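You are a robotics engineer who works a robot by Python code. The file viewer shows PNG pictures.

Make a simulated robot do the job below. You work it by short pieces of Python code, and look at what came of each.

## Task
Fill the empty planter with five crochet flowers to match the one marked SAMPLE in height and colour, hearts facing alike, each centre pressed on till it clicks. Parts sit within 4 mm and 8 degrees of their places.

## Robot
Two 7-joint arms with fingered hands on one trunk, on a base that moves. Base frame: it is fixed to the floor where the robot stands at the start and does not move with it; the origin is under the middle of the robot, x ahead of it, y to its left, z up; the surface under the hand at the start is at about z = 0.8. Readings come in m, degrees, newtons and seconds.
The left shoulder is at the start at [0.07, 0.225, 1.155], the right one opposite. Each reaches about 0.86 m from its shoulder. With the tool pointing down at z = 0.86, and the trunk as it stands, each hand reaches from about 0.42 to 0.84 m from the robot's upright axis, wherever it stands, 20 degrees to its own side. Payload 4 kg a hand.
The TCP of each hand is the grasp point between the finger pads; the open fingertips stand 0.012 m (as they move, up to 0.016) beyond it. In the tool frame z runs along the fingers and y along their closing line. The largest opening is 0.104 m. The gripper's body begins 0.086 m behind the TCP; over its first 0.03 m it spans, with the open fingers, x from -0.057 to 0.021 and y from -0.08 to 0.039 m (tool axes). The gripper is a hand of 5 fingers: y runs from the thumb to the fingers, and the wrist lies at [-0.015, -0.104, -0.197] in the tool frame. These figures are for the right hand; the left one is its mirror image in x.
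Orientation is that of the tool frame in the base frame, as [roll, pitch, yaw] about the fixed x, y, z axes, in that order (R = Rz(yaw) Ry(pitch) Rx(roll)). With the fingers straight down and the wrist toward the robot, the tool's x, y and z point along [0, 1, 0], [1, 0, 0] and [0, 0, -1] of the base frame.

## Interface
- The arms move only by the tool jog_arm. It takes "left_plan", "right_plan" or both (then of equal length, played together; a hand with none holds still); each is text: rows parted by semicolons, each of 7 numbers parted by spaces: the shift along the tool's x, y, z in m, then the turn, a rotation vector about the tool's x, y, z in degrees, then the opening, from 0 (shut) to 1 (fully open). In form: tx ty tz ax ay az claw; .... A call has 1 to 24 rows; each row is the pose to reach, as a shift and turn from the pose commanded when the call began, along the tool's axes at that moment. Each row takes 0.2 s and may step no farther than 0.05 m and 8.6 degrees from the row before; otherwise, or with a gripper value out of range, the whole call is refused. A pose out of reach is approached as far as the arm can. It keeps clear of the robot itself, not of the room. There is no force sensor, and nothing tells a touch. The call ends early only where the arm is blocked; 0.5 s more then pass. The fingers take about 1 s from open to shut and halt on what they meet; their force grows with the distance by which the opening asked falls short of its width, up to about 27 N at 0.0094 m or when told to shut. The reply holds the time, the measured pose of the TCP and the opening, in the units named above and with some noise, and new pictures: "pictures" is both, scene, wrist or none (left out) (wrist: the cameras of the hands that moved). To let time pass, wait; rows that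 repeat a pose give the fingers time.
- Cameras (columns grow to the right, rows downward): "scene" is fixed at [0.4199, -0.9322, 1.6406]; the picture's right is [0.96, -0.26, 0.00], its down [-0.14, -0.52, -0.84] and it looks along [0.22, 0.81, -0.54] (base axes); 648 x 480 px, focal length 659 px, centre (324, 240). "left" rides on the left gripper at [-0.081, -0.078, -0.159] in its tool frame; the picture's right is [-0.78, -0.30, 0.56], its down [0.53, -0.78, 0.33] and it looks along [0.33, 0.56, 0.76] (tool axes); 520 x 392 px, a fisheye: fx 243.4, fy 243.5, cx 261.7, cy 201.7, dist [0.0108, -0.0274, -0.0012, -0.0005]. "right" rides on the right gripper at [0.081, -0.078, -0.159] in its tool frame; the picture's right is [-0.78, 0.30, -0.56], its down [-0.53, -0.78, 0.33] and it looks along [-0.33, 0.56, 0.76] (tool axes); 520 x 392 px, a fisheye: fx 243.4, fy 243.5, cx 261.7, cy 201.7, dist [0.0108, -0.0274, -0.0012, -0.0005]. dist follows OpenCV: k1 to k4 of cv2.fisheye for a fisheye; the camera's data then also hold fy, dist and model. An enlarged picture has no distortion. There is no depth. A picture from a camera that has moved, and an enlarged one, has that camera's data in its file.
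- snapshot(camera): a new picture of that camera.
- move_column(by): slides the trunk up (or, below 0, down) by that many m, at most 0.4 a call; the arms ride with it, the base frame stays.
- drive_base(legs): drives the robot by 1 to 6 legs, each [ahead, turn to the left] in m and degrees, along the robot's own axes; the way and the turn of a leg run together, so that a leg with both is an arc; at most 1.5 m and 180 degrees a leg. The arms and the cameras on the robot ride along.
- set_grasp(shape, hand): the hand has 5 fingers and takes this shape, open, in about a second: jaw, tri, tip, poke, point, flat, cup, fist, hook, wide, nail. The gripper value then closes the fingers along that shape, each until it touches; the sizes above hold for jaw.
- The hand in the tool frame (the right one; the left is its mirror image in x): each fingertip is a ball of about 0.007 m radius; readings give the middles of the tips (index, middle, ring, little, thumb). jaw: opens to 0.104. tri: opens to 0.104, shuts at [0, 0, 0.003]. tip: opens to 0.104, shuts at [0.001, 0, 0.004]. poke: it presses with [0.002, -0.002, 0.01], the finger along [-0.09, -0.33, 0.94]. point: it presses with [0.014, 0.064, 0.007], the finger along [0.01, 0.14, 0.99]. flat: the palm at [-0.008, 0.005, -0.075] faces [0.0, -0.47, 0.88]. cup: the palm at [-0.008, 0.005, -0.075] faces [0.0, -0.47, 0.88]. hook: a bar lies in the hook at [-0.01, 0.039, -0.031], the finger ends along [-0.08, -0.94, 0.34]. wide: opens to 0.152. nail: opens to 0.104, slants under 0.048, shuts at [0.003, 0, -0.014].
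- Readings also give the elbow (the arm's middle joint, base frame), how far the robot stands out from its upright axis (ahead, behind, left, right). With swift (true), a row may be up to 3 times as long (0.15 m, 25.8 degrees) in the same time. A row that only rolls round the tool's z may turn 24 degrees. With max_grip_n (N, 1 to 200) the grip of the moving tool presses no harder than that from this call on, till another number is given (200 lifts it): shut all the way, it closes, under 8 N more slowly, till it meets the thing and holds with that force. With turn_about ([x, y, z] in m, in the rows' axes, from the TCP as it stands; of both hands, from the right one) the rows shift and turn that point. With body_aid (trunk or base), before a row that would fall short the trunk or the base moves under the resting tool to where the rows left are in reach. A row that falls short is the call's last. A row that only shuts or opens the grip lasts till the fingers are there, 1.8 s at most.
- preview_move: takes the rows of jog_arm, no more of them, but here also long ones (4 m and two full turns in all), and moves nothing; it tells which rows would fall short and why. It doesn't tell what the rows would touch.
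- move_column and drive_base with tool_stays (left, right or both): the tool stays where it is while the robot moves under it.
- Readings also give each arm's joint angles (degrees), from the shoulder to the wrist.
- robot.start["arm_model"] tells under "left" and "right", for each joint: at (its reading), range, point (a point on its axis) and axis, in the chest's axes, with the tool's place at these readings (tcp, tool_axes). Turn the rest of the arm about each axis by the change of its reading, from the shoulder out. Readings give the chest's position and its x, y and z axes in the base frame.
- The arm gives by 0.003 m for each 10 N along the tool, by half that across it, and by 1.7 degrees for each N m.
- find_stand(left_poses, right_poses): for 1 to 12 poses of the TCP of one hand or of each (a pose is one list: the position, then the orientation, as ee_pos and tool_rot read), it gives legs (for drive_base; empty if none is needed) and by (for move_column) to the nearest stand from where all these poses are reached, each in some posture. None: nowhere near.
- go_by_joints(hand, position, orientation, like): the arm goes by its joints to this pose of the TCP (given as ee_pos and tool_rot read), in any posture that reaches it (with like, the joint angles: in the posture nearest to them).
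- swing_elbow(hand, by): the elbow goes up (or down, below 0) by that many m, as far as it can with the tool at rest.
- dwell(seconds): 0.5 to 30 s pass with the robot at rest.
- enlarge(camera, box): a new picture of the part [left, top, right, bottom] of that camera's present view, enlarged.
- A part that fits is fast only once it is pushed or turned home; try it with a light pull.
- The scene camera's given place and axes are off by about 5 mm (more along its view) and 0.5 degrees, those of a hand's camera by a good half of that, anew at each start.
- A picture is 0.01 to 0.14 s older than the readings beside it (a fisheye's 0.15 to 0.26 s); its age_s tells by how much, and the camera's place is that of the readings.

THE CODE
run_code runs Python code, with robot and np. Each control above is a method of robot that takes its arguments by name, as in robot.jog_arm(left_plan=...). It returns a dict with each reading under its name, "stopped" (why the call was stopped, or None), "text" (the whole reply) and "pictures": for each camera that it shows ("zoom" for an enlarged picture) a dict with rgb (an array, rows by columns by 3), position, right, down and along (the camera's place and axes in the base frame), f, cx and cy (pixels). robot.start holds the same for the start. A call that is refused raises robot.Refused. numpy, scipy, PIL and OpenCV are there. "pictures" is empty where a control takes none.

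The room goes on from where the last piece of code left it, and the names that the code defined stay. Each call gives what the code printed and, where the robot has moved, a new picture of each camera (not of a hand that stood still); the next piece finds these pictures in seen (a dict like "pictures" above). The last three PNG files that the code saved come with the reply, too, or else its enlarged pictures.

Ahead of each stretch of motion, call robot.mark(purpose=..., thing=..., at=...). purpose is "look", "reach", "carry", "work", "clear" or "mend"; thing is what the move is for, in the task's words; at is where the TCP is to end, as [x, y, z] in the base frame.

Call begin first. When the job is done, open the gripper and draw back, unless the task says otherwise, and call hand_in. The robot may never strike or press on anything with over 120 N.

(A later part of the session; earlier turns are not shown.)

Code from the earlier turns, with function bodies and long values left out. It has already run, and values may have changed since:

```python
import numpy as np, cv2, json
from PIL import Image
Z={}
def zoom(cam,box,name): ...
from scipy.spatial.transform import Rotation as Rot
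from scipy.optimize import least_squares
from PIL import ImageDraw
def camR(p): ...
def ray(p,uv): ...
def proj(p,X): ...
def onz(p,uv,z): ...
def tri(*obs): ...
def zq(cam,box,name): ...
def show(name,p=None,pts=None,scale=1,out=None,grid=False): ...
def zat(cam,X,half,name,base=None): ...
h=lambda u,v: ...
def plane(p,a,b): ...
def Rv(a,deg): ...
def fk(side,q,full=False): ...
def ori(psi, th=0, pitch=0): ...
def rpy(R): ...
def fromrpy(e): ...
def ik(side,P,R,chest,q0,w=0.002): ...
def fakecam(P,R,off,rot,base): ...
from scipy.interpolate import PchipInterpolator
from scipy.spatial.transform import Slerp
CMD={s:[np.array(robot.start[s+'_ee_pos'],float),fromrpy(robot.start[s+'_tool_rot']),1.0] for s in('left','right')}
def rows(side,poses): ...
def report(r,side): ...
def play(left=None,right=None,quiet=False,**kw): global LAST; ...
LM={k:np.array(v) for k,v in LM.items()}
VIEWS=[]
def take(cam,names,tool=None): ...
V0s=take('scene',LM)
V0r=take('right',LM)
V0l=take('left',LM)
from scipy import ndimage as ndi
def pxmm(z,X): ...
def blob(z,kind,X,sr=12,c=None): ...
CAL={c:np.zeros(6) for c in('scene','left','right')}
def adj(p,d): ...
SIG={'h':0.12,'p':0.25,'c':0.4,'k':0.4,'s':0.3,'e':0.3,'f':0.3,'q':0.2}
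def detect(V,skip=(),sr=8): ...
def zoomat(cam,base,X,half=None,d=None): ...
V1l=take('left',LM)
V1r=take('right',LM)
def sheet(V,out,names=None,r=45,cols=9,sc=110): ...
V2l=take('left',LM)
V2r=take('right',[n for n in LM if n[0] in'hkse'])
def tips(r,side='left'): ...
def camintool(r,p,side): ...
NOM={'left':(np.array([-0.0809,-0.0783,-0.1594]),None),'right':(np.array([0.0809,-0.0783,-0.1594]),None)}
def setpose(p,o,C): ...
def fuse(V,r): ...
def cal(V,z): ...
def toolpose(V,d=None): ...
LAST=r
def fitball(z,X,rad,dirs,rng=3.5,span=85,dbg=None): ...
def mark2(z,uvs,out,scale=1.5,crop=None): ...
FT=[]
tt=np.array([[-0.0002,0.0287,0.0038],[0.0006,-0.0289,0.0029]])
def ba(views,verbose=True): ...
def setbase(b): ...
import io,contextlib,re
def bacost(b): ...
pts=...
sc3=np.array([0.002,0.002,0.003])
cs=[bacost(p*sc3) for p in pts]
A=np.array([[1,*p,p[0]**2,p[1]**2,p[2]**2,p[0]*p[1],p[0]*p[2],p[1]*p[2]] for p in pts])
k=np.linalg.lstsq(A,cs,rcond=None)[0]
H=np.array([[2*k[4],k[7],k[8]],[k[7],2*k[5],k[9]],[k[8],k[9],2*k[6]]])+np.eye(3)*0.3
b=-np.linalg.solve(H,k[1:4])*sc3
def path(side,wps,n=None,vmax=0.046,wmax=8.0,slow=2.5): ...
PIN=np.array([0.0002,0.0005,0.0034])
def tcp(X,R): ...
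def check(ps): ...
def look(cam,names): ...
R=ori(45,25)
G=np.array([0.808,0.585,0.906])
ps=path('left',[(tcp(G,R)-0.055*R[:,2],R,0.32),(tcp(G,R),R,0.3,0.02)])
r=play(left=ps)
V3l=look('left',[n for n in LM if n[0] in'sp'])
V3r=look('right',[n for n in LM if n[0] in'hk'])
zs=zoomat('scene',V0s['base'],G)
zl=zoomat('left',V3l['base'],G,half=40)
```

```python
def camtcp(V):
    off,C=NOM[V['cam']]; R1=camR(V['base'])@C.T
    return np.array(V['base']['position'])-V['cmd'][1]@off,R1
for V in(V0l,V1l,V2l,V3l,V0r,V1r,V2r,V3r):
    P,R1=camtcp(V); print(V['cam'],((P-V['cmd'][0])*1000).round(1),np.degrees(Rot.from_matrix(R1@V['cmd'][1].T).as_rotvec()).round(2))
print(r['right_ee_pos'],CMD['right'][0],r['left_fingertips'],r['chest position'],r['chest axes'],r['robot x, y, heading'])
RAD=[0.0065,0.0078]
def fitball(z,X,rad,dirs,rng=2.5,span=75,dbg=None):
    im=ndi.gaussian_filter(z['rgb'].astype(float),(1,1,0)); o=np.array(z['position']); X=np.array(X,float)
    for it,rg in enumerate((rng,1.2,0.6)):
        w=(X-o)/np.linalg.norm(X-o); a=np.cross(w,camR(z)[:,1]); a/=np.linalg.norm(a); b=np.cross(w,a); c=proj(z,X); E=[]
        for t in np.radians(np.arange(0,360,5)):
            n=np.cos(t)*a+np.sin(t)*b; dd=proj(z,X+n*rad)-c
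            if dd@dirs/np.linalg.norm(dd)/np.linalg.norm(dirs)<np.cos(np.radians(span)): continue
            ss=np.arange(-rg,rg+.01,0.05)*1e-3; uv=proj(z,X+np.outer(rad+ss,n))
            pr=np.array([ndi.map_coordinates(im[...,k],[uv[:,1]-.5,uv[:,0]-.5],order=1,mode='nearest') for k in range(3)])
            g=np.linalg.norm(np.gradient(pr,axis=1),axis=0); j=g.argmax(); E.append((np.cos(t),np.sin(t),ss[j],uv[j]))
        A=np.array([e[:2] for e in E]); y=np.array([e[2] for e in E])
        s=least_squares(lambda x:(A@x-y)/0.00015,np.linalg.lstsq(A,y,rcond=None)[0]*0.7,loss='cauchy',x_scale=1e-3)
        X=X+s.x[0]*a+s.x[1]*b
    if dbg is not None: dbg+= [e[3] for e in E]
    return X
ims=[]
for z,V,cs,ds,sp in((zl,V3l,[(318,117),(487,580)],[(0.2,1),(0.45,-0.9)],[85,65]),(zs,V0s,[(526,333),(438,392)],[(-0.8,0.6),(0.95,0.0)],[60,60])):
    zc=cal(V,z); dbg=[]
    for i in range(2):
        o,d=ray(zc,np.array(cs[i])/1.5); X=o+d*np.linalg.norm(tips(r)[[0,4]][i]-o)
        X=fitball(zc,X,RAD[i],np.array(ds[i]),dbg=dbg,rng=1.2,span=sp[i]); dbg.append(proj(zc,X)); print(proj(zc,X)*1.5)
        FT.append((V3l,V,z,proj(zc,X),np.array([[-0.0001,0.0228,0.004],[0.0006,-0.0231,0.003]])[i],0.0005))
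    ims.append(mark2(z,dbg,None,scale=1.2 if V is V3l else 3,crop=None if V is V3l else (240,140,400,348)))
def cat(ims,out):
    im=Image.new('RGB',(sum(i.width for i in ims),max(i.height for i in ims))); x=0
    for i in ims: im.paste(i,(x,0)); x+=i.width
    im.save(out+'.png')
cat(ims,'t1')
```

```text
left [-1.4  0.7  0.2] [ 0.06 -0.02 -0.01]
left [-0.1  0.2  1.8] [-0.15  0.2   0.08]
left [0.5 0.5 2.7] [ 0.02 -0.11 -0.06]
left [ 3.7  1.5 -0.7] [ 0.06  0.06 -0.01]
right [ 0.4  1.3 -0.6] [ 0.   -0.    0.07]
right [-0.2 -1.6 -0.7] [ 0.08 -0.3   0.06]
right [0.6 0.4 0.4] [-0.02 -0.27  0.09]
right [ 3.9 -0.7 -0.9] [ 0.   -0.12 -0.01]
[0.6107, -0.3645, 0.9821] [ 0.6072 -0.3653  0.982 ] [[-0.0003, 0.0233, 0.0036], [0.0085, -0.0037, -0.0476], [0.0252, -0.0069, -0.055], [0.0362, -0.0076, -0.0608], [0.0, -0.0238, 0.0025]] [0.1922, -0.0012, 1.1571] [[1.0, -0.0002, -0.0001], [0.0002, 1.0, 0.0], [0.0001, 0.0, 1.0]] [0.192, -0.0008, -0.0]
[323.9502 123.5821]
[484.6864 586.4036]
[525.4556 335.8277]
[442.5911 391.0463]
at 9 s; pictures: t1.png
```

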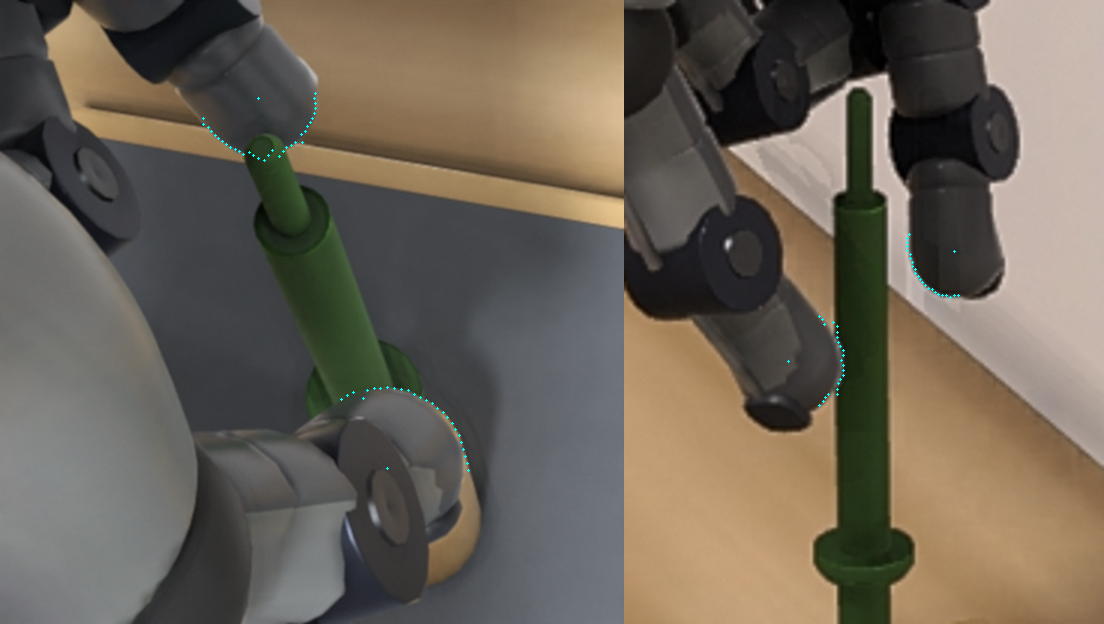

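```python
def rect(zc,X,half=15,ppm=8,up=(0,0,1),hv=None):
    o=np.array(zc['position']); w=X-o; D=np.linalg.norm(w); w=w/D
    a=np.cross(w,up); a/=np.linalg.norm(a); b=np.cross(w,a)
    nx=int(2*half*ppm); ny=int(2*(hv or half)*ppm)
    q={'position':o,'right':a,'down':b,'along':w,'f':D*1000*ppm,'cx':nx/2,'cy':ny/2}
    uu,vv=np.meshgrid(np.arange(nx)+.5,np.arange(ny)+.5)
    Pw=X+((uu-nx/2)[...,None]*a+(vv-ny/2)[...,None]*b)/ppm/1000
    m=(proj(zc,Pw.reshape(-1,3))-.5).reshape(ny,nx,2).astype(np.float32)
    q['rgb']=cv2.remap(np.ascontiguousarray(zc['rgb']),m[...,0],m[...,1],cv2.INTER_CUBIC,borderMode=cv2.BORDER_REPLICATE)
    return q
def detect(V,skip=(),sr=6):
    for n,z in V['z'].items():
        V['obs'].pop(n,None)
        if n in skip or n[0]=='c': continue
        zc=cal(V,z); q=rect(zc,LM[n],22,6); b=blob(q,n[0],LM[n],sr)
        if b is not None:
            o,d=ray(q,b[1]+.5); V['obs'][n]=proj(zc,o+d)-.5
setbase(np.zeros(3))
for s_ in('left','right'): CMD[s_][0]=CMD[s_][0]+[0.003,0,0]
for V in(V2l,V2r,V3l,V3r): V['cmd'][0]=V['cmd'][0]+[0.003,0,0]
def fuse(V,r,wc=0.4):
    s=V['cam']; off,C=NOM[s]; b=V['base']
    R=Rot.from_matrix([camR(b)@C.T,fromrpy(r[s+'_tool_rot']),V['cmd'][1]]).mean(weights=[0.4,0.4,0.2]).as_matrix()
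    P=(1-wc)/2*(np.array(b['position'])-R@off)+(1-wc)/2*np.array(r[s+'_ee_pos'])+wc*V['cmd'][0]
    V['nom']=(P+R@off,R@C); V['tips']=np.array(r[s+'_fingertips'])[[0,4]]; V['gap']=r[s+'_finger_gap']
fuse(V3l,r); fuse(V3r,r)
for V in(V2l,V2r):
    o,C=V['nom']; V['nom']=(o+[0.003,0,-0.001],C); V['loose']=4
FT[:]=[f for f in FT if not(f[0] is V2l and f[1] is V0s)]
import inspect
_ba=ba
def ba(views,verbose=True):
    cnt={}
    for V in views:
        for n in V['obs']: cnt[n]=cnt.get(n,0)+1
    names=[n for n in cnt if cnt[n]>1]; hv=[V for V in views if V['cam']!='scene']; hi={id(V):j for j,V in enumerate(hv)}
    cams=['scene','left','right']; lo=np.array([V.get('loose',1) for V in hv])[:,None]
    x0=np.r_[np.concatenate([CAL[c] for c in cams]),np.concatenate([V.get('d',np.zeros(6)) for V in hv]),np.concatenate([LM[n] for n in names])]
    obs=[]; nom=lambda V:V.get('nom') or (np.array(V['base']['position']),camR(V['base']))
    for V in views:
        ns=[n for n in V['obs'] if n in names]
        if not ns: continue
        dirs=np.array([camR(V['z'][n]).T@ray(V['z'][n],V['obs'][n]+0.5)[1] for n in ns]); o,R0=nom(V)
        obs.append((V,R0,o,ns,[names.index(n) for n in ns],dirs,np.array([SIG[n[0]] for n in ns])*1e-3,hi.get(id(V),-1)))
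    ft=[(H,V,camR(z).T@ray(z,uv)[1],t,sg,nom(V)) for H,V,z,uv,t,sg in FT if id(H) in hi]
    def f(x,det=False):
        C=x[:18].reshape(3,6); D=x[18:18+6*len(hv)].reshape(-1,6); L=x[18+6*len(hv):].reshape(-1,3); out=[];dd=[]
        for V,R0,o,ns,ix,dirs,sg,j in obs:
            d=C[cams.index(V['cam'])]+(D[j] if j>=0 else 0)
            e=np.cross((L[ix]-o-R0@d[:3])@(R0@Rot.from_rotvec(d[3:]).as_matrix()),dirs); out.append((e/sg[:,None]).ravel()); dd.append(dict(zip(ns,(np.linalg.norm(e,axis=1)*1000).round(2))))
        fe=[]
        for H,V,dr,t,sg,(o,R0) in ft:
            P,R=toolpose(H,D[hi[id(H)]]); d=C[cams.index(V['cam'])]+(D[hi[id(V)]] if id(V) in hi else 0)
            e=np.cross((P+R@t-o-R0@d[:3])@(R0@Rot.from_rotvec(d[3:]).as_matrix()),dr); out.append(e/sg); fe.append(round(np.linalg.norm(e)*1000,2))
        if det: return dd,fe
        o=np.concatenate(out); o=np.sign(o)*np.sqrt(2*4*(np.sqrt(1+o*o/4)-1))
        pr=[C[0]/np.r_[.004,.004,.008,[np.radians(.4)]*3],C[1]/np.r_[[.003]*3,[np.radians(.25)]*3],C[2]/np.r_[[.003]*3,[np.radians(.25)]*3],(D/lo/np.r_[[.0006]*3,[np.radians(.1)]*3]).ravel()]
        ex=[]; Ld=dict(zip(names,L))
        for grp in(['h1','h2','h3','h4','h5'],['p1','p2','p3','p4','p5'],['s1','s4'],['s3','s5'],['kw','kr'],['kb','kv'],['e1','e2']):
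            zs_=np.array([Ld[g][2] for g in grp if g in Ld])
            if len(zs_)>1: ex.append((zs_-zs_.mean())/0.00015)
        return np.concatenate([o]+pr+ex)
    s=least_squares(f,x0,x_scale=0.001,method='lm'); x=s.x
    for i,c in enumerate(cams): CAL[c]=x[6*i:6*i+6]
    for j,V in enumerate(hv): V['d']=x[18+6*j:24+6*j]
    for i,n in enumerate(names): LM[n]=x[18+6*len(hv)+3*i:][:3]
    sd=np.sqrt(np.diag(np.linalg.inv(s.jac.T@s.jac)))
    print('cost',round(s.cost,1),'n',sum(len(o[3]) for o in obs))
    for i,c in enumerate(cams): print(c,(CAL[c][:3]*1000).round(2),np.degrees(CAL[c][3:]).round(3),'sd',(sd[6*i:6*i+3]*1000).round(2))
    dd,fe=f(x,True); print('tips',np.array(fe))
    if verbose:
        for o,d in zip(obs,dd): print(o[0]['cam'],'d',(o[0].get('d',np.zeros(6))*[1e3,1e3,1e3,57.3,57.3,57.3]).round(2),'rms %.2f'%np.sqrt(np.mean(np.square(list(d.values())))),{k:float(v) for k,v in d.items() if v>0.45})
ba(VIEWS,False)
for V in VIEWS: detect(V,skip=('e2',) if V in(V1r,V2r) else ('kv',) if V is V0r else ()) if False else None
for V in VIEWS: detect(V,skip=('e2',) if (V is V1r or V is V2r) else ('kv',) if V is V0r else ())
ba(VIEWS)
for k_,v in LM.items(): print(k_,v,end='; ')
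for V in(V0l,V1l,V2l,V3l): print(toolpose(V)[0],V['cmd'][0])
```

```text
cost 36.0 n 132
scene [-1.68 -2.84  2.48] [-0.049  0.07   0.163] sd [1.66 1.38 2.19]
left [-1.14  2.89 -3.09] [-0.182 -0.15   0.284] sd [0.37 0.4  0.85]
right [-1.07  2.76  6.67] [-0.212  0.235 -0.159] sd [1.19 0.9  0.9 ]
tips [0.48 0.28 0.19 0.64 0.33 0.45]
cost 34.2 n 120
scene [-1.03 -2.91  2.77] [-0.056  0.049  0.17 ] sd [1.65 1.35 2.19]
left [-1.2   2.79 -3.32] [-0.186 -0.14   0.273] sd [0.37 0.4  0.85]
right [-0.77  2.89  6.72] [-0.197  0.224 -0.153] sd [1.19 0.89 0.9 ]
tips [0.52 0.28 0.21 0.63 0.37 0.39]
scene d [0. 0. 0. 0. 0. 0.] rms 0.19 {'kw': 0.49}
right d [ 0.07  0.24 -0.32  0.03  0.03  0.08] rms 0.20 {'kw': 0.52}
left d [-0.    0.19 -0.61 -0.01 -0.01  0.01] rms 0.09 {}
left d [-0.01  0.21  0.08 -0.01 -0.01  0.01] rms 0.08 {}
right d [-0.2  -0.33  0.48 -0.1   0.05 -0.11] rms 0.22 {'kp': 0.48, 'kb': 0.53}
left d [ 2.47 -2.24  3.65 -0.33 -0.    0.15] rms 0.12 {}
right d [ 0.58 -0.41  2.27 -0.22 -0.25  0.08] rms 0.21 {'kb': 0.51}
left d [ 0.17 -0.01  0.19  0.01  0.02 -0.01] rms 0.15 {}
right d [ 0.06  0.23 -0.04  0.06 -0.02 -0.  ] rms 0.14 {}
h1 [0.7524 0.0338 0.8598]; h2 [ 0.7653 -0.033   0.8597]; h3 [ 0.7783 -0.0998  0.8597]; h4 [ 0.7912 -0.1666  0.8596]; h5 [ 0.8042 -0.2333  0.8596]; c1 [0.7138 0.5915 0.8145]; c2 [0.776  0.5561 0.8124]; c3 [0.8737 0.4853 0.8132]; c4 [0.8337 0.3074 0.8122]; c5 [0.512  0.3116 0.8122]; s1 [0.809  0.5846 0.9378]; s2 [0.8275 0.4965 0.9777]; s3 [0.846  0.4082 1.018 ]; s4 [0.8645 0.3201 0.9379]; s5 [0.8831 0.2319 1.018 ]; kp [0.948  0.0627 0.9946]; kw [ 0.9623 -0.0038  1.0347]; kb [ 0.9767 -0.0702  0.9545]; kr [ 0.9908 -0.1366  1.0346]; kv [ 1.0049 -0.2033  0.9544]; p1 [0.5151 0.5225 0.8115]; p2 [0.5336 0.4344 0.8115]; p3 [0.5521 0.3465 0.8115]; p4 [0.5706 0.2583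 0.8115]; p5 [0.5891 0.1702 0.8115]; e1 [0.7032 0.008  0.8337]; e2 [0.8996 0.0363 0.8337]; [0.3735 0.3928 1.0581] [0.374  0.3925 1.0577]
[0.4295 0.4694 1.0206] [0.43 0.47 1.02]
[0.6256 0.4699 1.019 ] [0.6222 0.4697 1.02  ]
[0.8099 0.5861 0.909 ] [0.8098 0.5855 0.9092]
at 9 s; pictures: none, as the robot has not moved
```

```python
def sample(z,uv,im=None):
    im=z['rgb'].astype(float) if im is None else im
    return np.stack([ndi.map_coordinates(im[...,k],[uv[...,1]-.5,uv[...,0]-.5],order=1,mode='nearest') for k in range(3)],-1)
def green(c): return (c[...,1]-0.6*c[...,0]-0.4*c[...,2])/(c.sum(-1)+30)
def stem_edges(zc,A,B,rad=0.004,rng=0.004,step=0.003,tol=0.0006):
    """centre points of a green rod between A and B as seen in one picture: list of (s, plane point, lateral unit)"""
    im=ndi.gaussian_filter(zc['rgb'].astype(float),(.7,.7,0)); H,W=im.shape[:2]; o=np.array(zc['position']); L=np.linalg.norm(B-A); ax=(B-A)/L; out=[]
    ss=np.arange(-(rad+rng),rad+rng,0.00005)
    for t in np.arange(0,L+1e-6,step):
        X=A+ax*t; n=np.cross(ax,X-o); n/=np.linalg.norm(n); uv=proj(zc,X+np.outer(ss,n))
        if uv.min()<2 or uv[:,0].max()>W-2 or uv[:,1].max()>H-2: continue
        c=sample(zc,uv,im); m=green(c)>0.055; lab,k=ndi.label(m); best=None
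        for i in range(1,k+1):
            ix=np.nonzero(lab==i)[0]
            if ix[0]<14 or ix[-1]>len(ss)-15 or abs((ix[-1]-ix[0])*0.00005-2*rad)>0.002: continue
            g=np.linalg.norm(np.gradient(c,axis=0),axis=1); e=[]
            for j,sg in((ix[0],1),(ix[-1],-1)):
                a,b=j-13,j+14; w=g[a:b]; w=np.clip(w-0.5*w.max(),0,None); e.append((ss[a:b]*w).sum()/w.sum())
            if abs(e[1]-e[0]-2*rad)<tol and(best is None or abs(e[0]+e[1])<abs(best[0]+best[1])): best=e
        if best: out.append((X+n*(best[0]+best[1])/2,n,o,best[1]-best[0]))
    return out
def fit_axis(E,zref,X0,vertical=False):
    """axis x=x0+a(z-zref), y=y0+b(z-zref) from the centre points of several pictures"""
    def f(x):
        P=np.array([x[0],x[1],zref]); ax=np.array([x[2],x[3],1.]); o=[]
        for X,n,c,w in E:
            m=np.cross(ax,X-c); m/=np.linalg.norm(m); o.append((X-P)@m/0.0001)
        return np.r_[o,x[2:]/(1e-4 if vertical else 0.3),(x[:2]-X0[:2])/0.02]
    s=least_squares(f,[X0[0],X0[1],0,0],loss='soft_l1',x_scale=[1e-3,1e-3,1e-2,1e-2])
    return np.array([s.x[0],s.x[1],zref]),np.array([s.x[2],s.x[3],1.]),np.sqrt(np.mean(s.fun[:-4]**2))*0.1
s=LM['s1']; A=np.array([s[0],s[1],0.868]); B=np.array([s[0],s[1],0.92])
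E1=stem_edges(cal(V0s,zs),A,B); E2=stem_edges(cal(V3l,zl),A+[0,0,0.02],B,step=0.002)
print(len(E1),len(E2),np.mean([e[3] for e in E1]),np.mean([e[3] for e in E2]))
X,ax,rms=fit_axis(E1+E2,0.906,s); print(X,ax,rms); X,ax,rms=fit_axis(E1+E2,0.906,s,True); print(X,ax,rms)
PIN=np.array([-0.0005,0.0004,0.0035])
P,R=toolpose(V3l); print('pinch',P+R@PIN,'shift',(X-(P+R@PIN))*1000, 'in tool',R.T@(X-(P+R@PIN))*1000)
# direct check: the two seen ball centres put on their rays at the depth of the readings
bs=[]
for H,V,z,uv,t,sg in FT[-4:-2]:
    o,d=ray(cal(V,z),uv); Y=P+R@t; bs.append(o+d*((Y-o)@d)); print(R.T@(bs[-1]-P)*1000)
print(tri((cal(V3l,zl),FT[-4][3]),(cal(V0s,zs),FT[-2][3])),tri((cal(V3l,zl),FT[-3][3]),(cal(V0s,zs),FT[-1][3])))
```

```text
14 16 0.007603721235733769 0.007835805124454056
[0.809  0.5841 0.906 ] [0.0035 0.0099 1.    ] 0.028257432146630818
[0.809  0.5841 0.906 ] [-0.  0.  1.] 0.04179015210835107
pinch [0.8115 0.585  0.906 ] shift [-2.5448 -0.9622 -0.0281] in tool [ 1.0273 -2.4799 -0.4443]
[ 0.051  22.8825  3.8751]
[  0.4267 -23.6367   3.2738]
(array([0.8275, 0.6015, 0.9048]), [0.09, 0.09]) (array([0.794 , 0.5685, 0.9065]), [0.25, 0.25])
at 9 s; pictures: none, as the robot has not moved
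```

```python
P=CMD['left'][0]+[-0.0024,-0.0011,0]; R=CMD['left'][1]
robot.mark(purpose='reach',thing='short stem',at=P.round(3).tolist())
r=play(left=[(P,R,0.2),(P,R,0.0)],max_grip_n=7)
print(r['left_fingertips'])
def view(cam,X,half=None,r=None):
    """calibrated zoom of one camera round X"""
    if cam=='scene': return cal(V0s,zoomat('scene',V0s['base'],X,half))
    base=robot.snapshot(camera=cam)['pictures'][cam]
    V={'cam':cam,'base':base,'z':{},'obs':{},'cmd':[np.copy(x) for x in CMD[cam]]}; fuse(V,LAST); VL[cam]=V
    return cal(V,zoomat(cam,base,X,half))
VL={}
def img(z,scale=1): 
    im=Image.fromarray(z['rgb']); return im if scale==1 else im.resize((int(im.width*scale),int(im.height*scale)),Image.BICUBIC)
G=np.array([0.809,0.584,0.906])
zs=view('scene',G-[0,0,0.02]); zl=view('left',G,35)
cat([img(rect(zs,G-[0,0,0.025],35,4,hv=70)),img(zl)],'t1')
```

```text
left t=10.6 pos [0.8069 0.5856 0.9095] err mm [-0.5  1.2  0.3] rot err [-0.13  0.13  0.02] gap 0.0007 elbow [0.3769, 0.4873, 0.9948] q [30.8, 53.1, -0.2, 71.8, 46.4, -65.3, 38.4] stopped None
[[-0.0008, 0.0051, 0.0051], [0.0087, -0.004, -0.0513], [0.0241, -0.0073, -0.0604], [0.0364, -0.0073, -0.0659], [-0.0004, -0.0118, 0.003]]
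at 11 s; pictures: scene, left, t1.png
```

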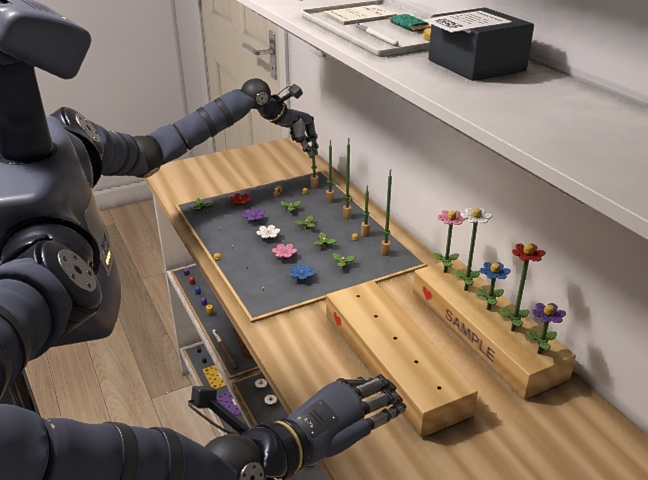

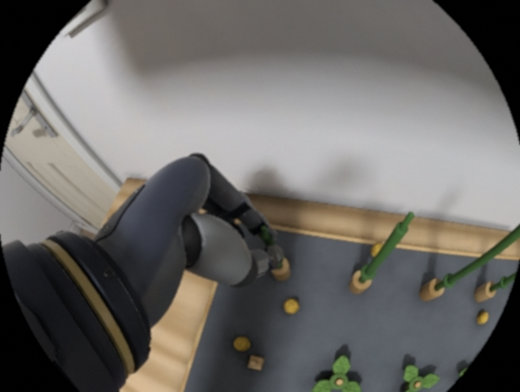

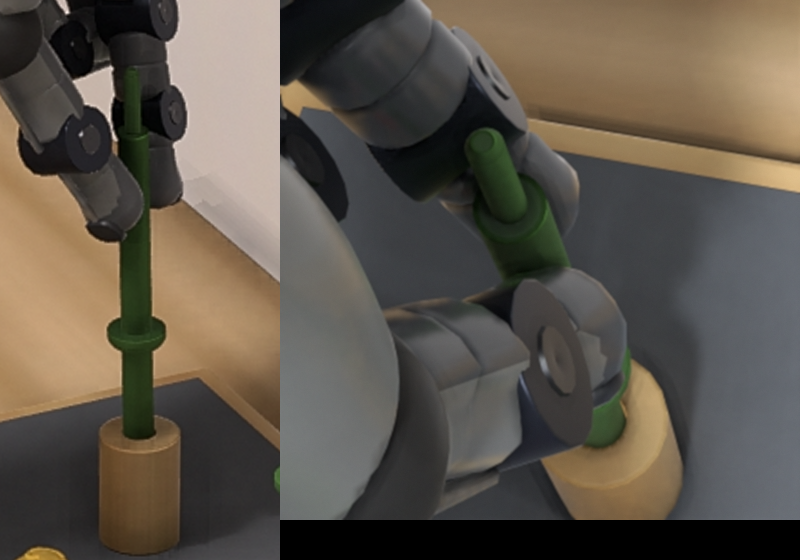

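```python
def circ(z,X,rad,n=40):
    w=X-z['position']; w/=np.linalg.norm(w); a=np.cross(w,[0,0,1.]); a/=np.linalg.norm(a); b=np.cross(w,a); t=np.linspace(0,2*np.pi,n,endpoint=False)
    return list(proj(z,X+rad*(np.outer(np.cos(t),a)+np.outer(np.sin(t),b))))
P,R=toolpose(VL['left']); T=P+np.array(r['left_fingertips'])[[0,4]]@R.T
zr=view('right',G)
ims=[]
for z in(zs,zl):
    q=rect(z,G+[0,0,0.008],25,10,hv=35); ims.append(mark2(q,circ(q,T[0],RAD[0])+circ(q,T[1],RAD[1]),None,1))
cat(ims,'t1')
E1=stem_edges(zs,A-[0,0,0.028],B); E2=stem_edges(zl,A+[0,0,0.035],B,step=0.001); print(len(E1),len(E2))
print(fit_axis(E1+E2,0.906,s),T)
print(r['text'])
```

```text
Traceback (most recent call last):
  File "code30", line 6, in <module>
    zr=view('right',G)
  File "code29", line 11, in view
    return cal(V,zoomat(cam,base,X,half))
  File "code22", line 14, in cal
    if 'nom' in V: z=setpose(z,*V['nom'])
                     ~~~~~~~^^^^^^^^^^^^^
  File "code22", line 7, in setpose
    q=dict(p); q['position']=o; q['right'],q['down'],q['along']=C.T; return q
TypeError: 'NoneType' object is not iterable
at 11 s; pictures: none, as the robot has not moved
```

```python
ims=[]
for z in(zs,zl):
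    q=rect(z,G+[0,0,0.008],25,10,hv=35); ims.append(mark2(q,circ(q,T[0],RAD[0])+circ(q,T[1],RAD[1]),None,1))
cat(ims,'t1')
E1=stem_edges(zs,A-[0,0,0.028],B); E2=stem_edges(zl,A+[0,0,0.035],B,step=0.001); print(len(E1),len(E2))
print(fit_axis(E1+E2,0.906,s),T)
print(r['text'])
```

```text
17 15
(array([0.8074, 0.5833, 0.906 ]), array([-0.0175, -0.0085,  1.    ]), np.float64(0.04756875153949574)) [[0.8129 0.5868 0.9052]
 [0.8001 0.5758 0.907 ]]
time: 10.6
left_ee_pos: [0.8069, 0.5856, 0.9095]
left_tool_rot: [-179.8, 25.0, 135.1]
left_finger_gap: 0.0007
left_shape: tip
left_fingertips: [[-0.0008, 0.0051, 0.0051], [0.0087, -0.004, -0.0513], [0.0241, -0.0073, -0.0604], [0.0364, -0.0073, -0.0659], [-0.0004, -0.0118, 0.003]]
left_joint angles: [30.8, 53.1, -0.2, 71.8, 46.4, -65.3, 38.4]
left_elbow: [0.3769, 0.4873, 0.9948]
right_ee_pos: [0.6108, -0.3644, 0.9821]
right_tool_rot: [145.0, -9.9, 115.0]
right_finger_gap: 0.1037
right_shape: jaw
right_fingertips: [[0.0063, 0.058, 0.0027], [-0.0108, 0.0596, 0.0033], [-0.0284, 0.059, -0.0004], [-0.0428, 0.0572, -0.0188], [0.0, -0.0584, 0.0015]]
right_joint angles: [32.7, 115.4, -66.4, 127.2, -120.6, -21.8, -144.4]
right_elbow: [0.2032, -0.5347, 1.2646]
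left joints allow a turn about the tool's z of: [70.0, -80.0]
trunk travel left (down, up): [-0.65, 0.29]
robot x, y, heading: [0.192, -0.0008, -0.0]
stands out: [0.633, 0.27, 0.668, 0.596]
chest position: [0.1924, -0.0011, 1.1571]
chest axes: [[1.0, -0.0002, -0.0002], [0.0002, 1.0, -0.0001], [0.0002, 0.0001, 1.0]]
at 11 s; pictures: t1.png
```

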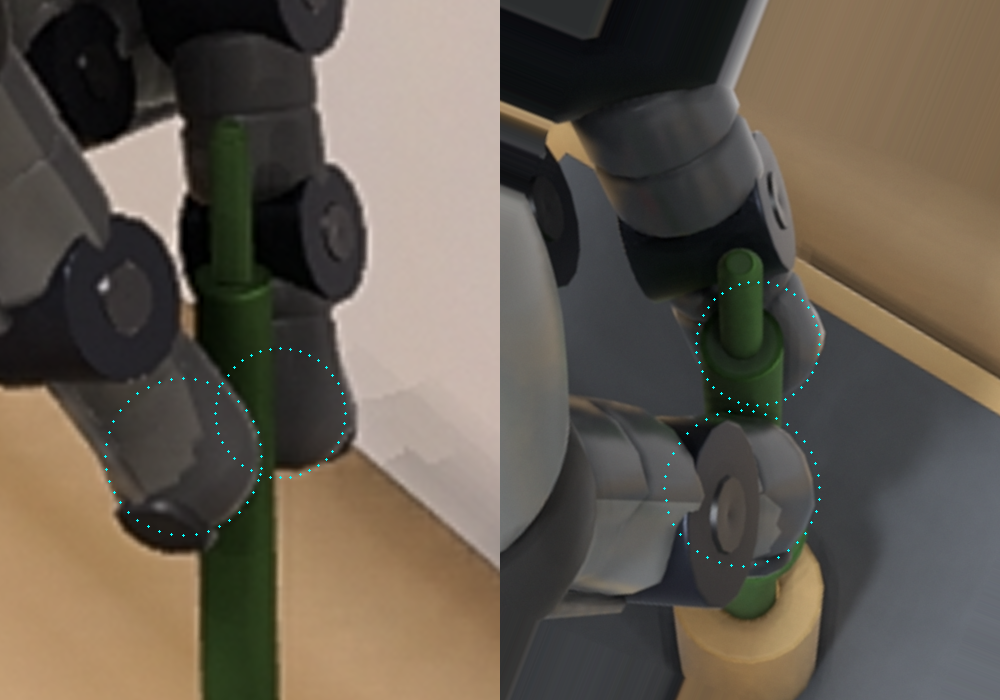

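```python
P0=CMD['left'][0].copy(); R=CMD['left'][1]
robot.mark(purpose='carry',thing='short stem',at=(P0+[0,0,0.06]).round(3).tolist())
ps=path('left',[(P0+[0,0,0.034],R,0,0.012),(P0+[0,0,0.062],R,0,0.02)])
r=play(left=ps); print(r['left_fingertips'])
G=np.array([0.809,0.584,0.968])
zs=view('scene',G-[0,0,0.035]); zl=view('left',G,35)
cat([img(rect(zs,G-[0,0,0.035],35,4,hv=75)),img(zl)],'t1')
A=G-[0,0,0.095]; B=G+[0,0,0.012]
E1=stem_edges(zs,A,B,rng=0.01); E2=stem_edges(zl,A,B,step=0.001,rng=0.008); print(len(E1),len(E2))
print(fit_axis(E1+E2,0.968,G))
```

```text
left t=12.3 pos [0.8071 0.5845 0.9712] err mm [-0.3  0.1  0. ] rot err [-0.13  0.13  0.02] gap 0.0 elbow [0.3901, 0.4948, 1.0183] q [37.7, 55.3, -1.3, 73.7, 46.9, -72.9, 39.3] stopped None
[[-0.0017, 0.004, 0.0034], [0.009, -0.0041, -0.0555], [0.0256, -0.0057, -0.0609], [0.0357, -0.0066, -0.0669], [0.0, -0.0146, 0.0035]]
24 10
(array([0.8058, 0.5809, 0.968 ]), array([-0.06  , -0.0708,  1.    ]), np.float64(0.06485181868217268))
at 12 s; pictures: scene, left, t1.png
```

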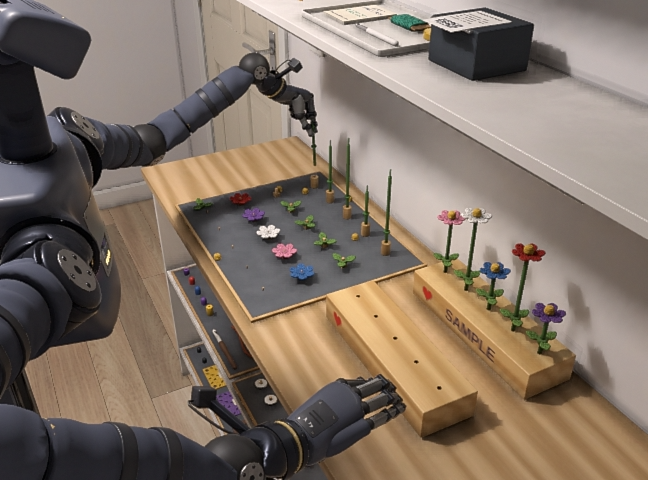

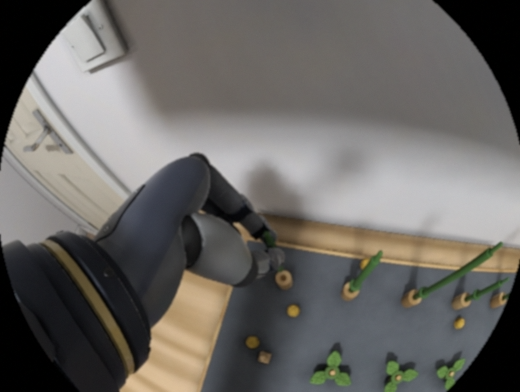

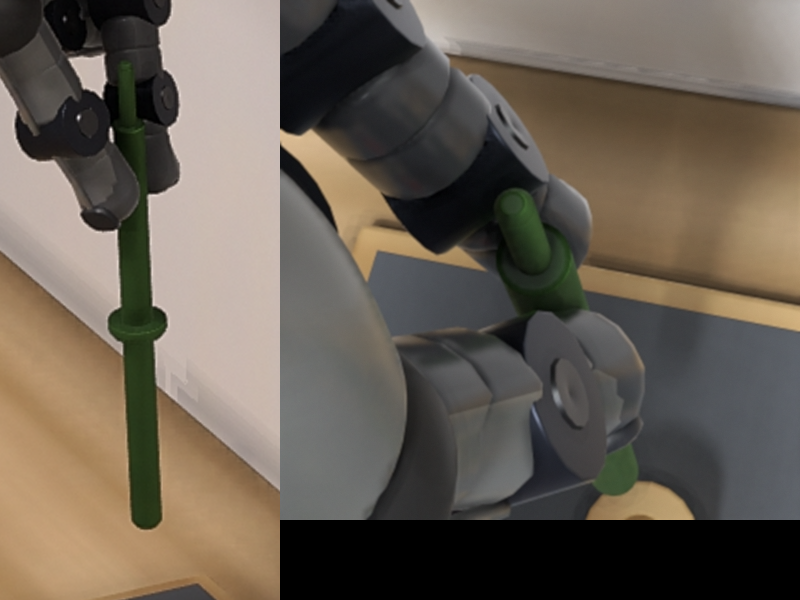

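```python
X,ax,_=fit_axis(E1+E2,0.968,G); ax/=np.linalg.norm(ax)
P,R=toolpose(VL['left'])
def online(z,uv,X,ax):
    o,d=ray(z,uv); t=np.linalg.lstsq(np.c_[ax,-d],o-X,rcond=None)[0][0]; return t
def rod_end(zc,X,ax,t0,rng=0.008,sgn=-1):
    """where the green ends along the axis (outline), as a parameter on the axis"""
    ts=t0+sgn*np.arange(-rng,rng,0.00005); c=sample(zc,proj(zc,X+np.outer(ts,ax))); g=green(c); m=g>0.5*np.median(g[:30])
    j=np.argmin(ndi.uniform_filter1d(m.astype(float),5)>0.5); w=X+ts[j]*ax-zc['position']; w/=np.linalg.norm(w); se=abs(w@ax)
    return ts[j],se/np.sqrt(1-se*se)
print(rod_end(zs,X,ax,-0.099),rod_end(zs,X,ax,0.032,sgn=1))
def align(a,b):
    v=np.cross(a,b); s=np.linalg.norm(v); return np.eye(3) if s<1e-9 else Rv(v,np.degrees(np.arctan2(s,a@b)))
axT=R.T@ax; botT=R.T@(X-0.0975*ax-P); print(axT,botT)
Rt=ori(8,25); Rt=align(Rt@axT,np.array([0,0,1.]))@Rt
H=LM['h5']; Pt=H+[0,0,0.007]-Rt@botT
Rm=Slerp([0,1],Rot.from_matrix([CMD['left'][1],Rt]))
ps=path('left',[([0.735,0.45,0.99],Rm(0.3).as_matrix(),0),([0.735,0.1,0.995],Rm(0.75).as_matrix(),0),(Pt+[-0.008,0.03,0.012],Rt,0),(Pt,Rt,0,0.03)]); check(ps)
robot.mark(purpose='carry',thing='short stem',at=Pt.round(3).tolist())
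r=play(left=ps); print(r['left_fingertips'])
zs=view('scene',H+[0,0,0.05]); zr=view('right',H+[0,0,0.04],35); zl=view('left',H+[0,0,0.05],35)
cat([img(rect(zs,H+[0,0,0.05],30,4,hv=70)),img(rect(zr,H+[0,0,0.05],30,4,hv=70)),img(zl)],'t1')
```

```text
(np.float64(-0.10119999999999994), np.float64(0.6022230428538312)) (np.float64(0.03244999999999995), np.float64(0.5129175871422187))
[-0.4277 -0.0935 -0.8991] [0.0414 0.0058 0.0915]
22 every row is in reach
left t=17.1 pos [ 0.8077 -0.2309  0.9689] err mm [0.2 0.  1.7] rot err [-0.38 -0.01  0.15] gap 0.0 elbow [0.579, 0.1384, 1.1126] q [81.4, -12.2, -77.7, 58.7, 47.3, -69.4, 90.4] stopped None
[[-0.0017, 0.004, 0.0034], [0.0091, -0.0034, -0.0565], [0.0254, -0.005, -0.0638], [0.0373, -0.0054, -0.0683], [-0.0004, -0.0136, 0.0027]]
at 17 s; pictures: scene, left, t1.png
```

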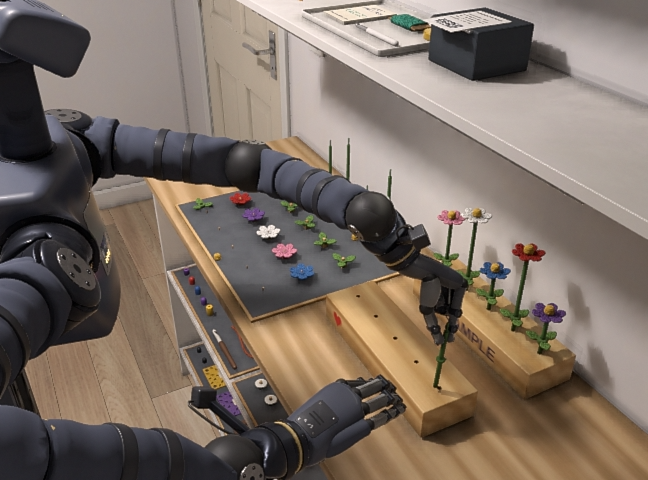

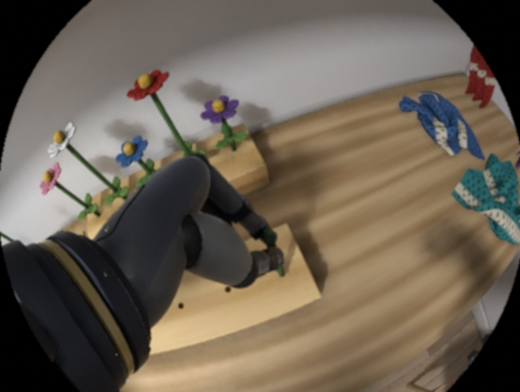

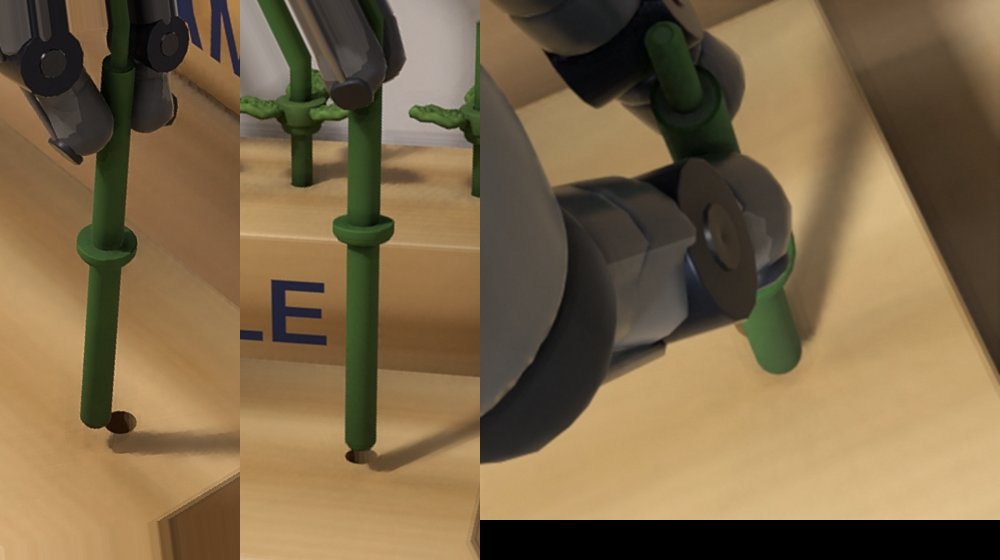

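```python
def pin_view(zc,X,Xobs):
    """turn a calibrated zoom slightly so that the known point X falls where it is seen"""
    o=zc['position']; a=(X-o)/np.linalg.norm(X-o); b=(Xobs-o)/np.linalg.norm(Xobs-o)
    return setpose(zc,o,align(b,a)@camR(zc))
def relocate(V,names,sr=5,verbose=True):
    """refine one hand view's pose from fixed landmarks"""
    cam=V['cam']
    for n in names:
        z=zoomat(cam,V['base'],LM[n])
        if z is not None: V['z'][n]=z
    detect(V,sr=sr); ns=list(V['obs']); o,R0=V['nom']
    if not ns: print('no landmarks'); return
    dirs=np.array([camR(V['z'][n]).T@ray(V['z'][n],V['obs'][n]+0.5)[1] for n in ns]); L=np.array([LM[n] for n in ns]); sg=np.array([SIG[n[0]] for n in ns])*1e-3
    def e(d):
        d=d+CAL[cam]; return np.cross((L-o-R0@d[:3])@(R0@Rot.from_rotvec(d[3:]).as_matrix()),dirs)
    s=least_squares(lambda d:np.r_[(e(d)/sg[:,None]).ravel(),d/np.r_[[.0006]*3,[np.radians(.1)]*3]],np.zeros(6),x_scale=1e-3,loss='soft_l1',f_scale=2)
    V['d']=s.x
    if verbose: print(cam,'d',(s.x*[1e3,1e3,1e3,57.3,57.3,57.3]).round(2),dict(zip(ns,(np.linalg.norm(e(s.x),axis=1)*1000).round(2).tolist())))
relocate(VL['right'],['h1','h2','h3','h4','e1','e2','kp','kw','kr']); relocate(VL['left'],['h3','h4','kv','kr','kb','kw','kp'])
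zr=cal(VL['right'],zr); zl=cal(VL['left'],zl)
A=H+[-0.007,0,0.012]; B=H+[0,0,0.095]
Es=[stem_edges(zs,A,B,rng=0.008),stem_edges(zr,A,B,rng=0.008),stem_edges(zl,A,A+[0,0,0.025],rng=0.006,step=0.002)]; print([len(e) for e in Es])
for c in((0,1),(0,2),(1,2),(0,1,2)):
    X,ax,rms=fit_axis(sum([Es[i] for i in c],[]),H[2]+0.007,H); print(c,(X-H)*1000,ax,rms)
print(rod_end(zs,X,ax,0),rod_end(zr,X,ax,0),rod_end(zl,X,ax,-0.006,rng=0.012))
q=rect(zr,X,9,25); q2=rect(zs,X,12,19); cat([img(q),img(q2)],'t1')
```

```text
right d [ 0.17  0.1  -0.46  0.02 -0.02  0.04] {'h1': 0.07, 'h2': 0.03, 'h3': 0.09, 'h4': 0.05, 'e1': 0.07, 'e2': 0.38, 'kp': 0.36, 'kw': 3.48}
left d [ 1.24  0.06 -2.21  0.08 -0.04 -0.05] {'h3': 0.13, 'h4': 0.15, 'kv': 0.22, 'kr': 0.06, 'kb': 0.68, 'kw': 0.24, 'kp': 0.67}
[22, 25, 10]
(0, 1) [-9.2577 -3.5887  7.    ] [0.0665 0.0116 1.    ] 0.013621623042344802
(0, 2) [-9.0226 -3.2026  7.    ] [0.073  0.0221 1.    ] 0.04242452640027869
(1, 2) [-7.5535 -2.9374  7.    ] [0.1086 0.0277 1.    ] 0.04238295421300817
(0, 1, 2) [-8.9397 -3.1606  7.    ] [0.0619 0.0053 1.    ] 0.15634136964676115
(np.float64(-0.0017999999999999405), np.float64(0.9228907068040808)) (np.float64(-0.00019999999999995022), np.float64(0.48332107366162425)) (np.float64(-0.011249999999999897), np.float64(4.326599331120141))
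at 17 s; pictures: t1.png
```

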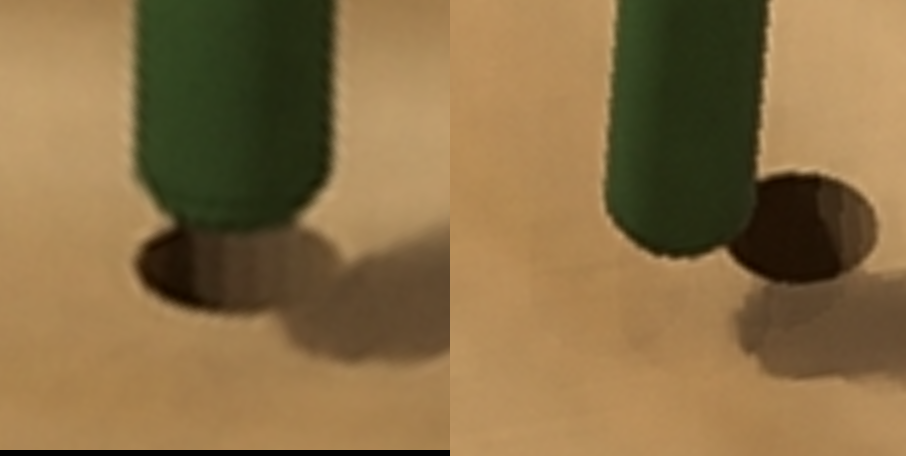

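```python
X,ax,rms=fit_axis(Es[0]+Es[1],H[2]+0.0077,H); ax/=np.linalg.norm(ax)
def reposed(X,ax,Xn,axn=np.array([0,0,1.])):
    """commanded pose that takes the held point X with axis ax to Xn, axn"""
    P,R,g=CMD['left']; D=align(ax/np.linalg.norm(ax),axn/np.linalg.norm(axn)); return Xn+D@(P-X),D@R
def go(wps,hold=1,show=True,**kw):
    pk={k:kw.pop(k) for k in('n','vmax','wmax','slow') if k in kw}
    ps=path('left',wps,**pk); ps=ps+[ps[-1]]*hold
    r=play(left=ps,**kw)
    if show: print('  tips',r['left_fingertips'][0],r['left_fingertips'][4])
    return r
Pn,Rn=reposed(X,ax,H+[0,0,0.003])
robot.mark(purpose='carry',thing='short stem',at=Pn.round(3).tolist())
r=go([(Pn,Rn,0,0.008)])
def meas_stem(H,z0,length=0.09,useleft=False,show=True):
    zs=view('scene',H+[0,0,z0+0.04]); zr=view('right',H+[0,0,z0+0.035],35)
    relocate(VL['right'],RL,verbose=False); zr=cal(VL['right'],zr)
    A=H+[0,0,z0+0.005]; B=H+[0,0,z0+length]
    Es=[stem_edges(zs,A,B,rng=0.009),stem_edges(zr,A,B,rng=0.009)]
    X,ax,rms=fit_axis(Es[0]+Es[1],H[2]+z0,H)
    e=[rod_end(z,X,ax,-0.001) for z in(zs,zr)]; zb=[z0+t+0.0025*k for t,k in e]
    print('n',[len(e) for e in Es],'offset mm',((X-H)*1000).round(2),'lean deg',np.degrees(ax[:2]).round(2),'rms %.2f'%rms,'foot mm',(np.array(zb)*1000).round(1))
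    if show: cat([img(rect(zs,H+[0,0,z0+0.04],22,4,hv=62)),img(rect(zr,H+[0,0,z0+0.04],22,4,hv=62)),img(rect(zs,H+[0,0,z0/2],10,16,hv=15.5)),img(rect(zr,H+[0,0,z0/2],10,16,hv=15.5))],'t1')
    return X,ax,np.mean(zb)
RL=['h1','h2','h3','h4','e1','kp']
X,ax,zb=meas_stem(H,0.003)
```

```text
left t=18.2 pos [ 0.8098 -0.2287  0.9646] err mm [-0.3 -0.2  1.4] rot err [-0.04  0.3   0.06] gap 0.0 elbow [0.5821, 0.142, 1.1285] q [85.0, -10.9, -85.0, 61.3, 49.0, -66.4, 95.3] stopped None
  tips [-0.0017, 0.004, 0.0034] [-0.0004, -0.0136, 0.0027]
n [23, 26] offset mm [-0.59  1.44  3.  ] lean deg [ 0.53 -0.23] rms 0.02 foot mm [2.4 2.3]
at 18 s; pictures: scene, left, t1.png
```

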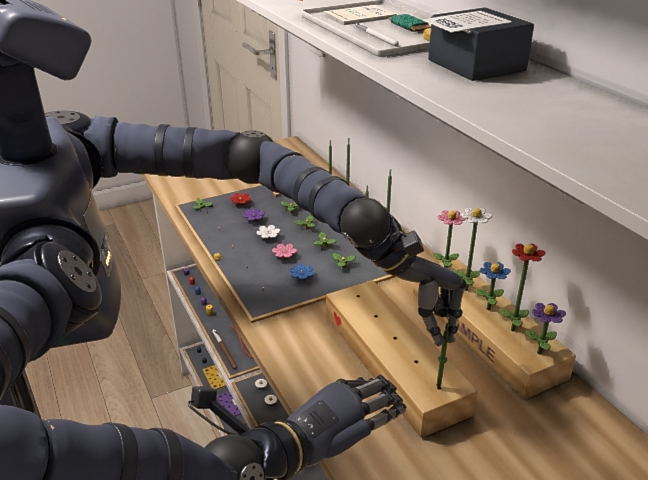

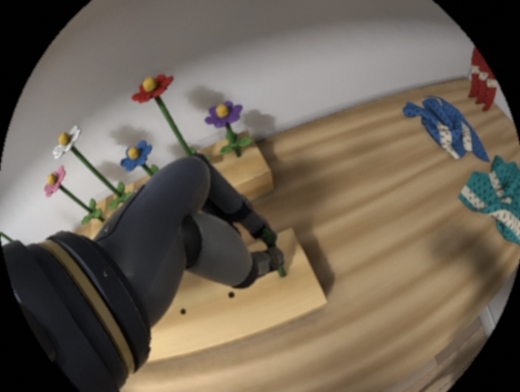

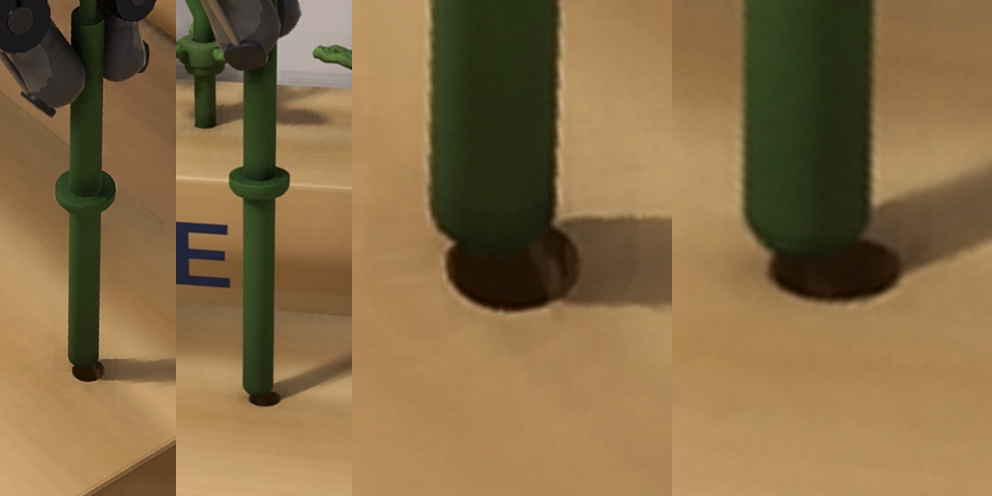

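```python
Pn,Rn=reposed(X,ax,H+[0,0,0.003]); 
robot.mark(purpose='carry',thing='short stem',at=(Pn-[0,0,0.012]).round(3).tolist())
r=go([(Pn-[0,0,0.0005],Rn,0,0.001),(Pn-[0,0,0.012],Rn,0,0.004)])
X,ax,zb=meas_stem(H,0.0,length=0.075)
```

```text
left t=19.6 pos [ 0.8095 -0.2293  0.9526] err mm [-0.2  0.2  1.4] rot err [-0.08 -0.03  0.24] gap 0.0001 elbow [0.5824, 0.1403, 1.1225] q [83.6, -10.7, -85.9, 61.9, 46.7, -65.3, 96.9] stopped None
  tips [-0.0017, 0.004, 0.0034] [-0.0004, -0.0136, 0.0027]
n [19, 21] offset mm [ 0.05 -0.21  0.  ] lean deg [-0.06  0.09] rms 0.01 foot mm [-0.8 -0.6]
at 20 s; pictures: scene, left, t1.png
```

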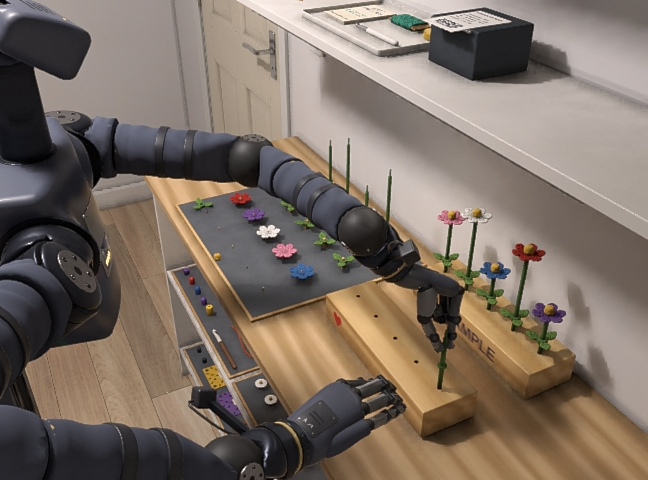

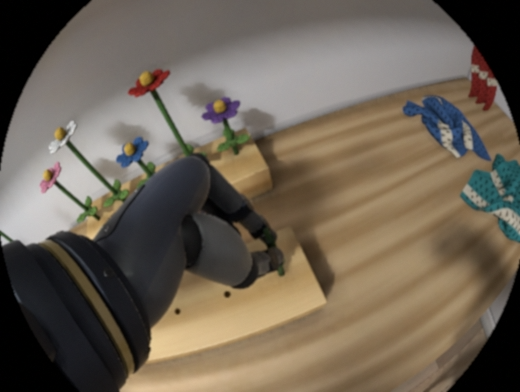

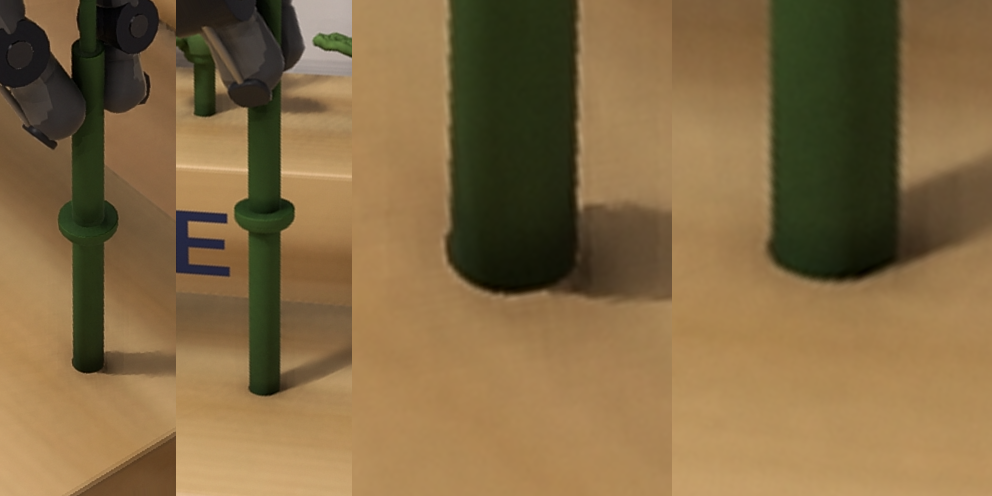

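```python
P0=CMD['left'][0].copy()
robot.mark(purpose='work',thing='short stem',at=(P0-[0,0,0.0235]).round(3).tolist())
r=go([(P0-[0,0,0.0235],None,0,0.006)])
X,ax,zb=meas_stem(H,0.0,length=0.055,show=False)
def ruler(zc,X0,zs_,half=18,hv=50,ppm=7,zc0=None):
    q=rect(zc,np.array([X0[0],X0[1],zc0 or np.mean(zs_)]),half,ppm,hv=hv); im=img(q); d=ImageDraw.Draw(im)
    for zz in zs_:
        u,v=proj(q,np.array([X0[0],X0[1],zz])); d.line([(u-3,v),(u+3,v)],fill=(0,255,255))
        if round(zz*1000)%10==0: d.line([(u-6,v),(u+6,v)],fill=(255,255,0)); d.text((u+40,v-5),'%d'%round(zz*1000),fill=(255,255,0))
    return im
zz=np.arange(0.86,0.9651,0.005); KV=LM['kv']
z1=view('right',H+[0,0,0.05],40); z2=view('right',KV-[0,0,0.04],30); z3=view('scene',H+[0,0,0.05]); z4=view('scene',KV-[0,0,0.04])
cat([ruler(z1,H,zz),ruler(z2,KV,zz),ruler(z3,H,zz),ruler(z4,KV,zz)],'t1')
```

```text
left t=21.1 pos [ 0.8094 -0.2291  0.9299] err mm [-0.3  0.4  2.2] rot err [-0.08 -0.03  0.14] gap 0.0003 elbow [0.5773, 0.1421, 1.1039] q [81.1, -10.9, -87.0, 61.2, 44.6, -63.6, 97.6] stopped None
  tips [-0.0017, 0.004, 0.0034] [-0.0004, -0.0136, 0.0027]
n [12, 14] offset mm [-0.15 -0.04  0.  ] lean deg [0.35 0.45] rms 0.01 foot mm [-0.9 -0.6]
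at 21 s; pictures: scene, left, t1.png
```

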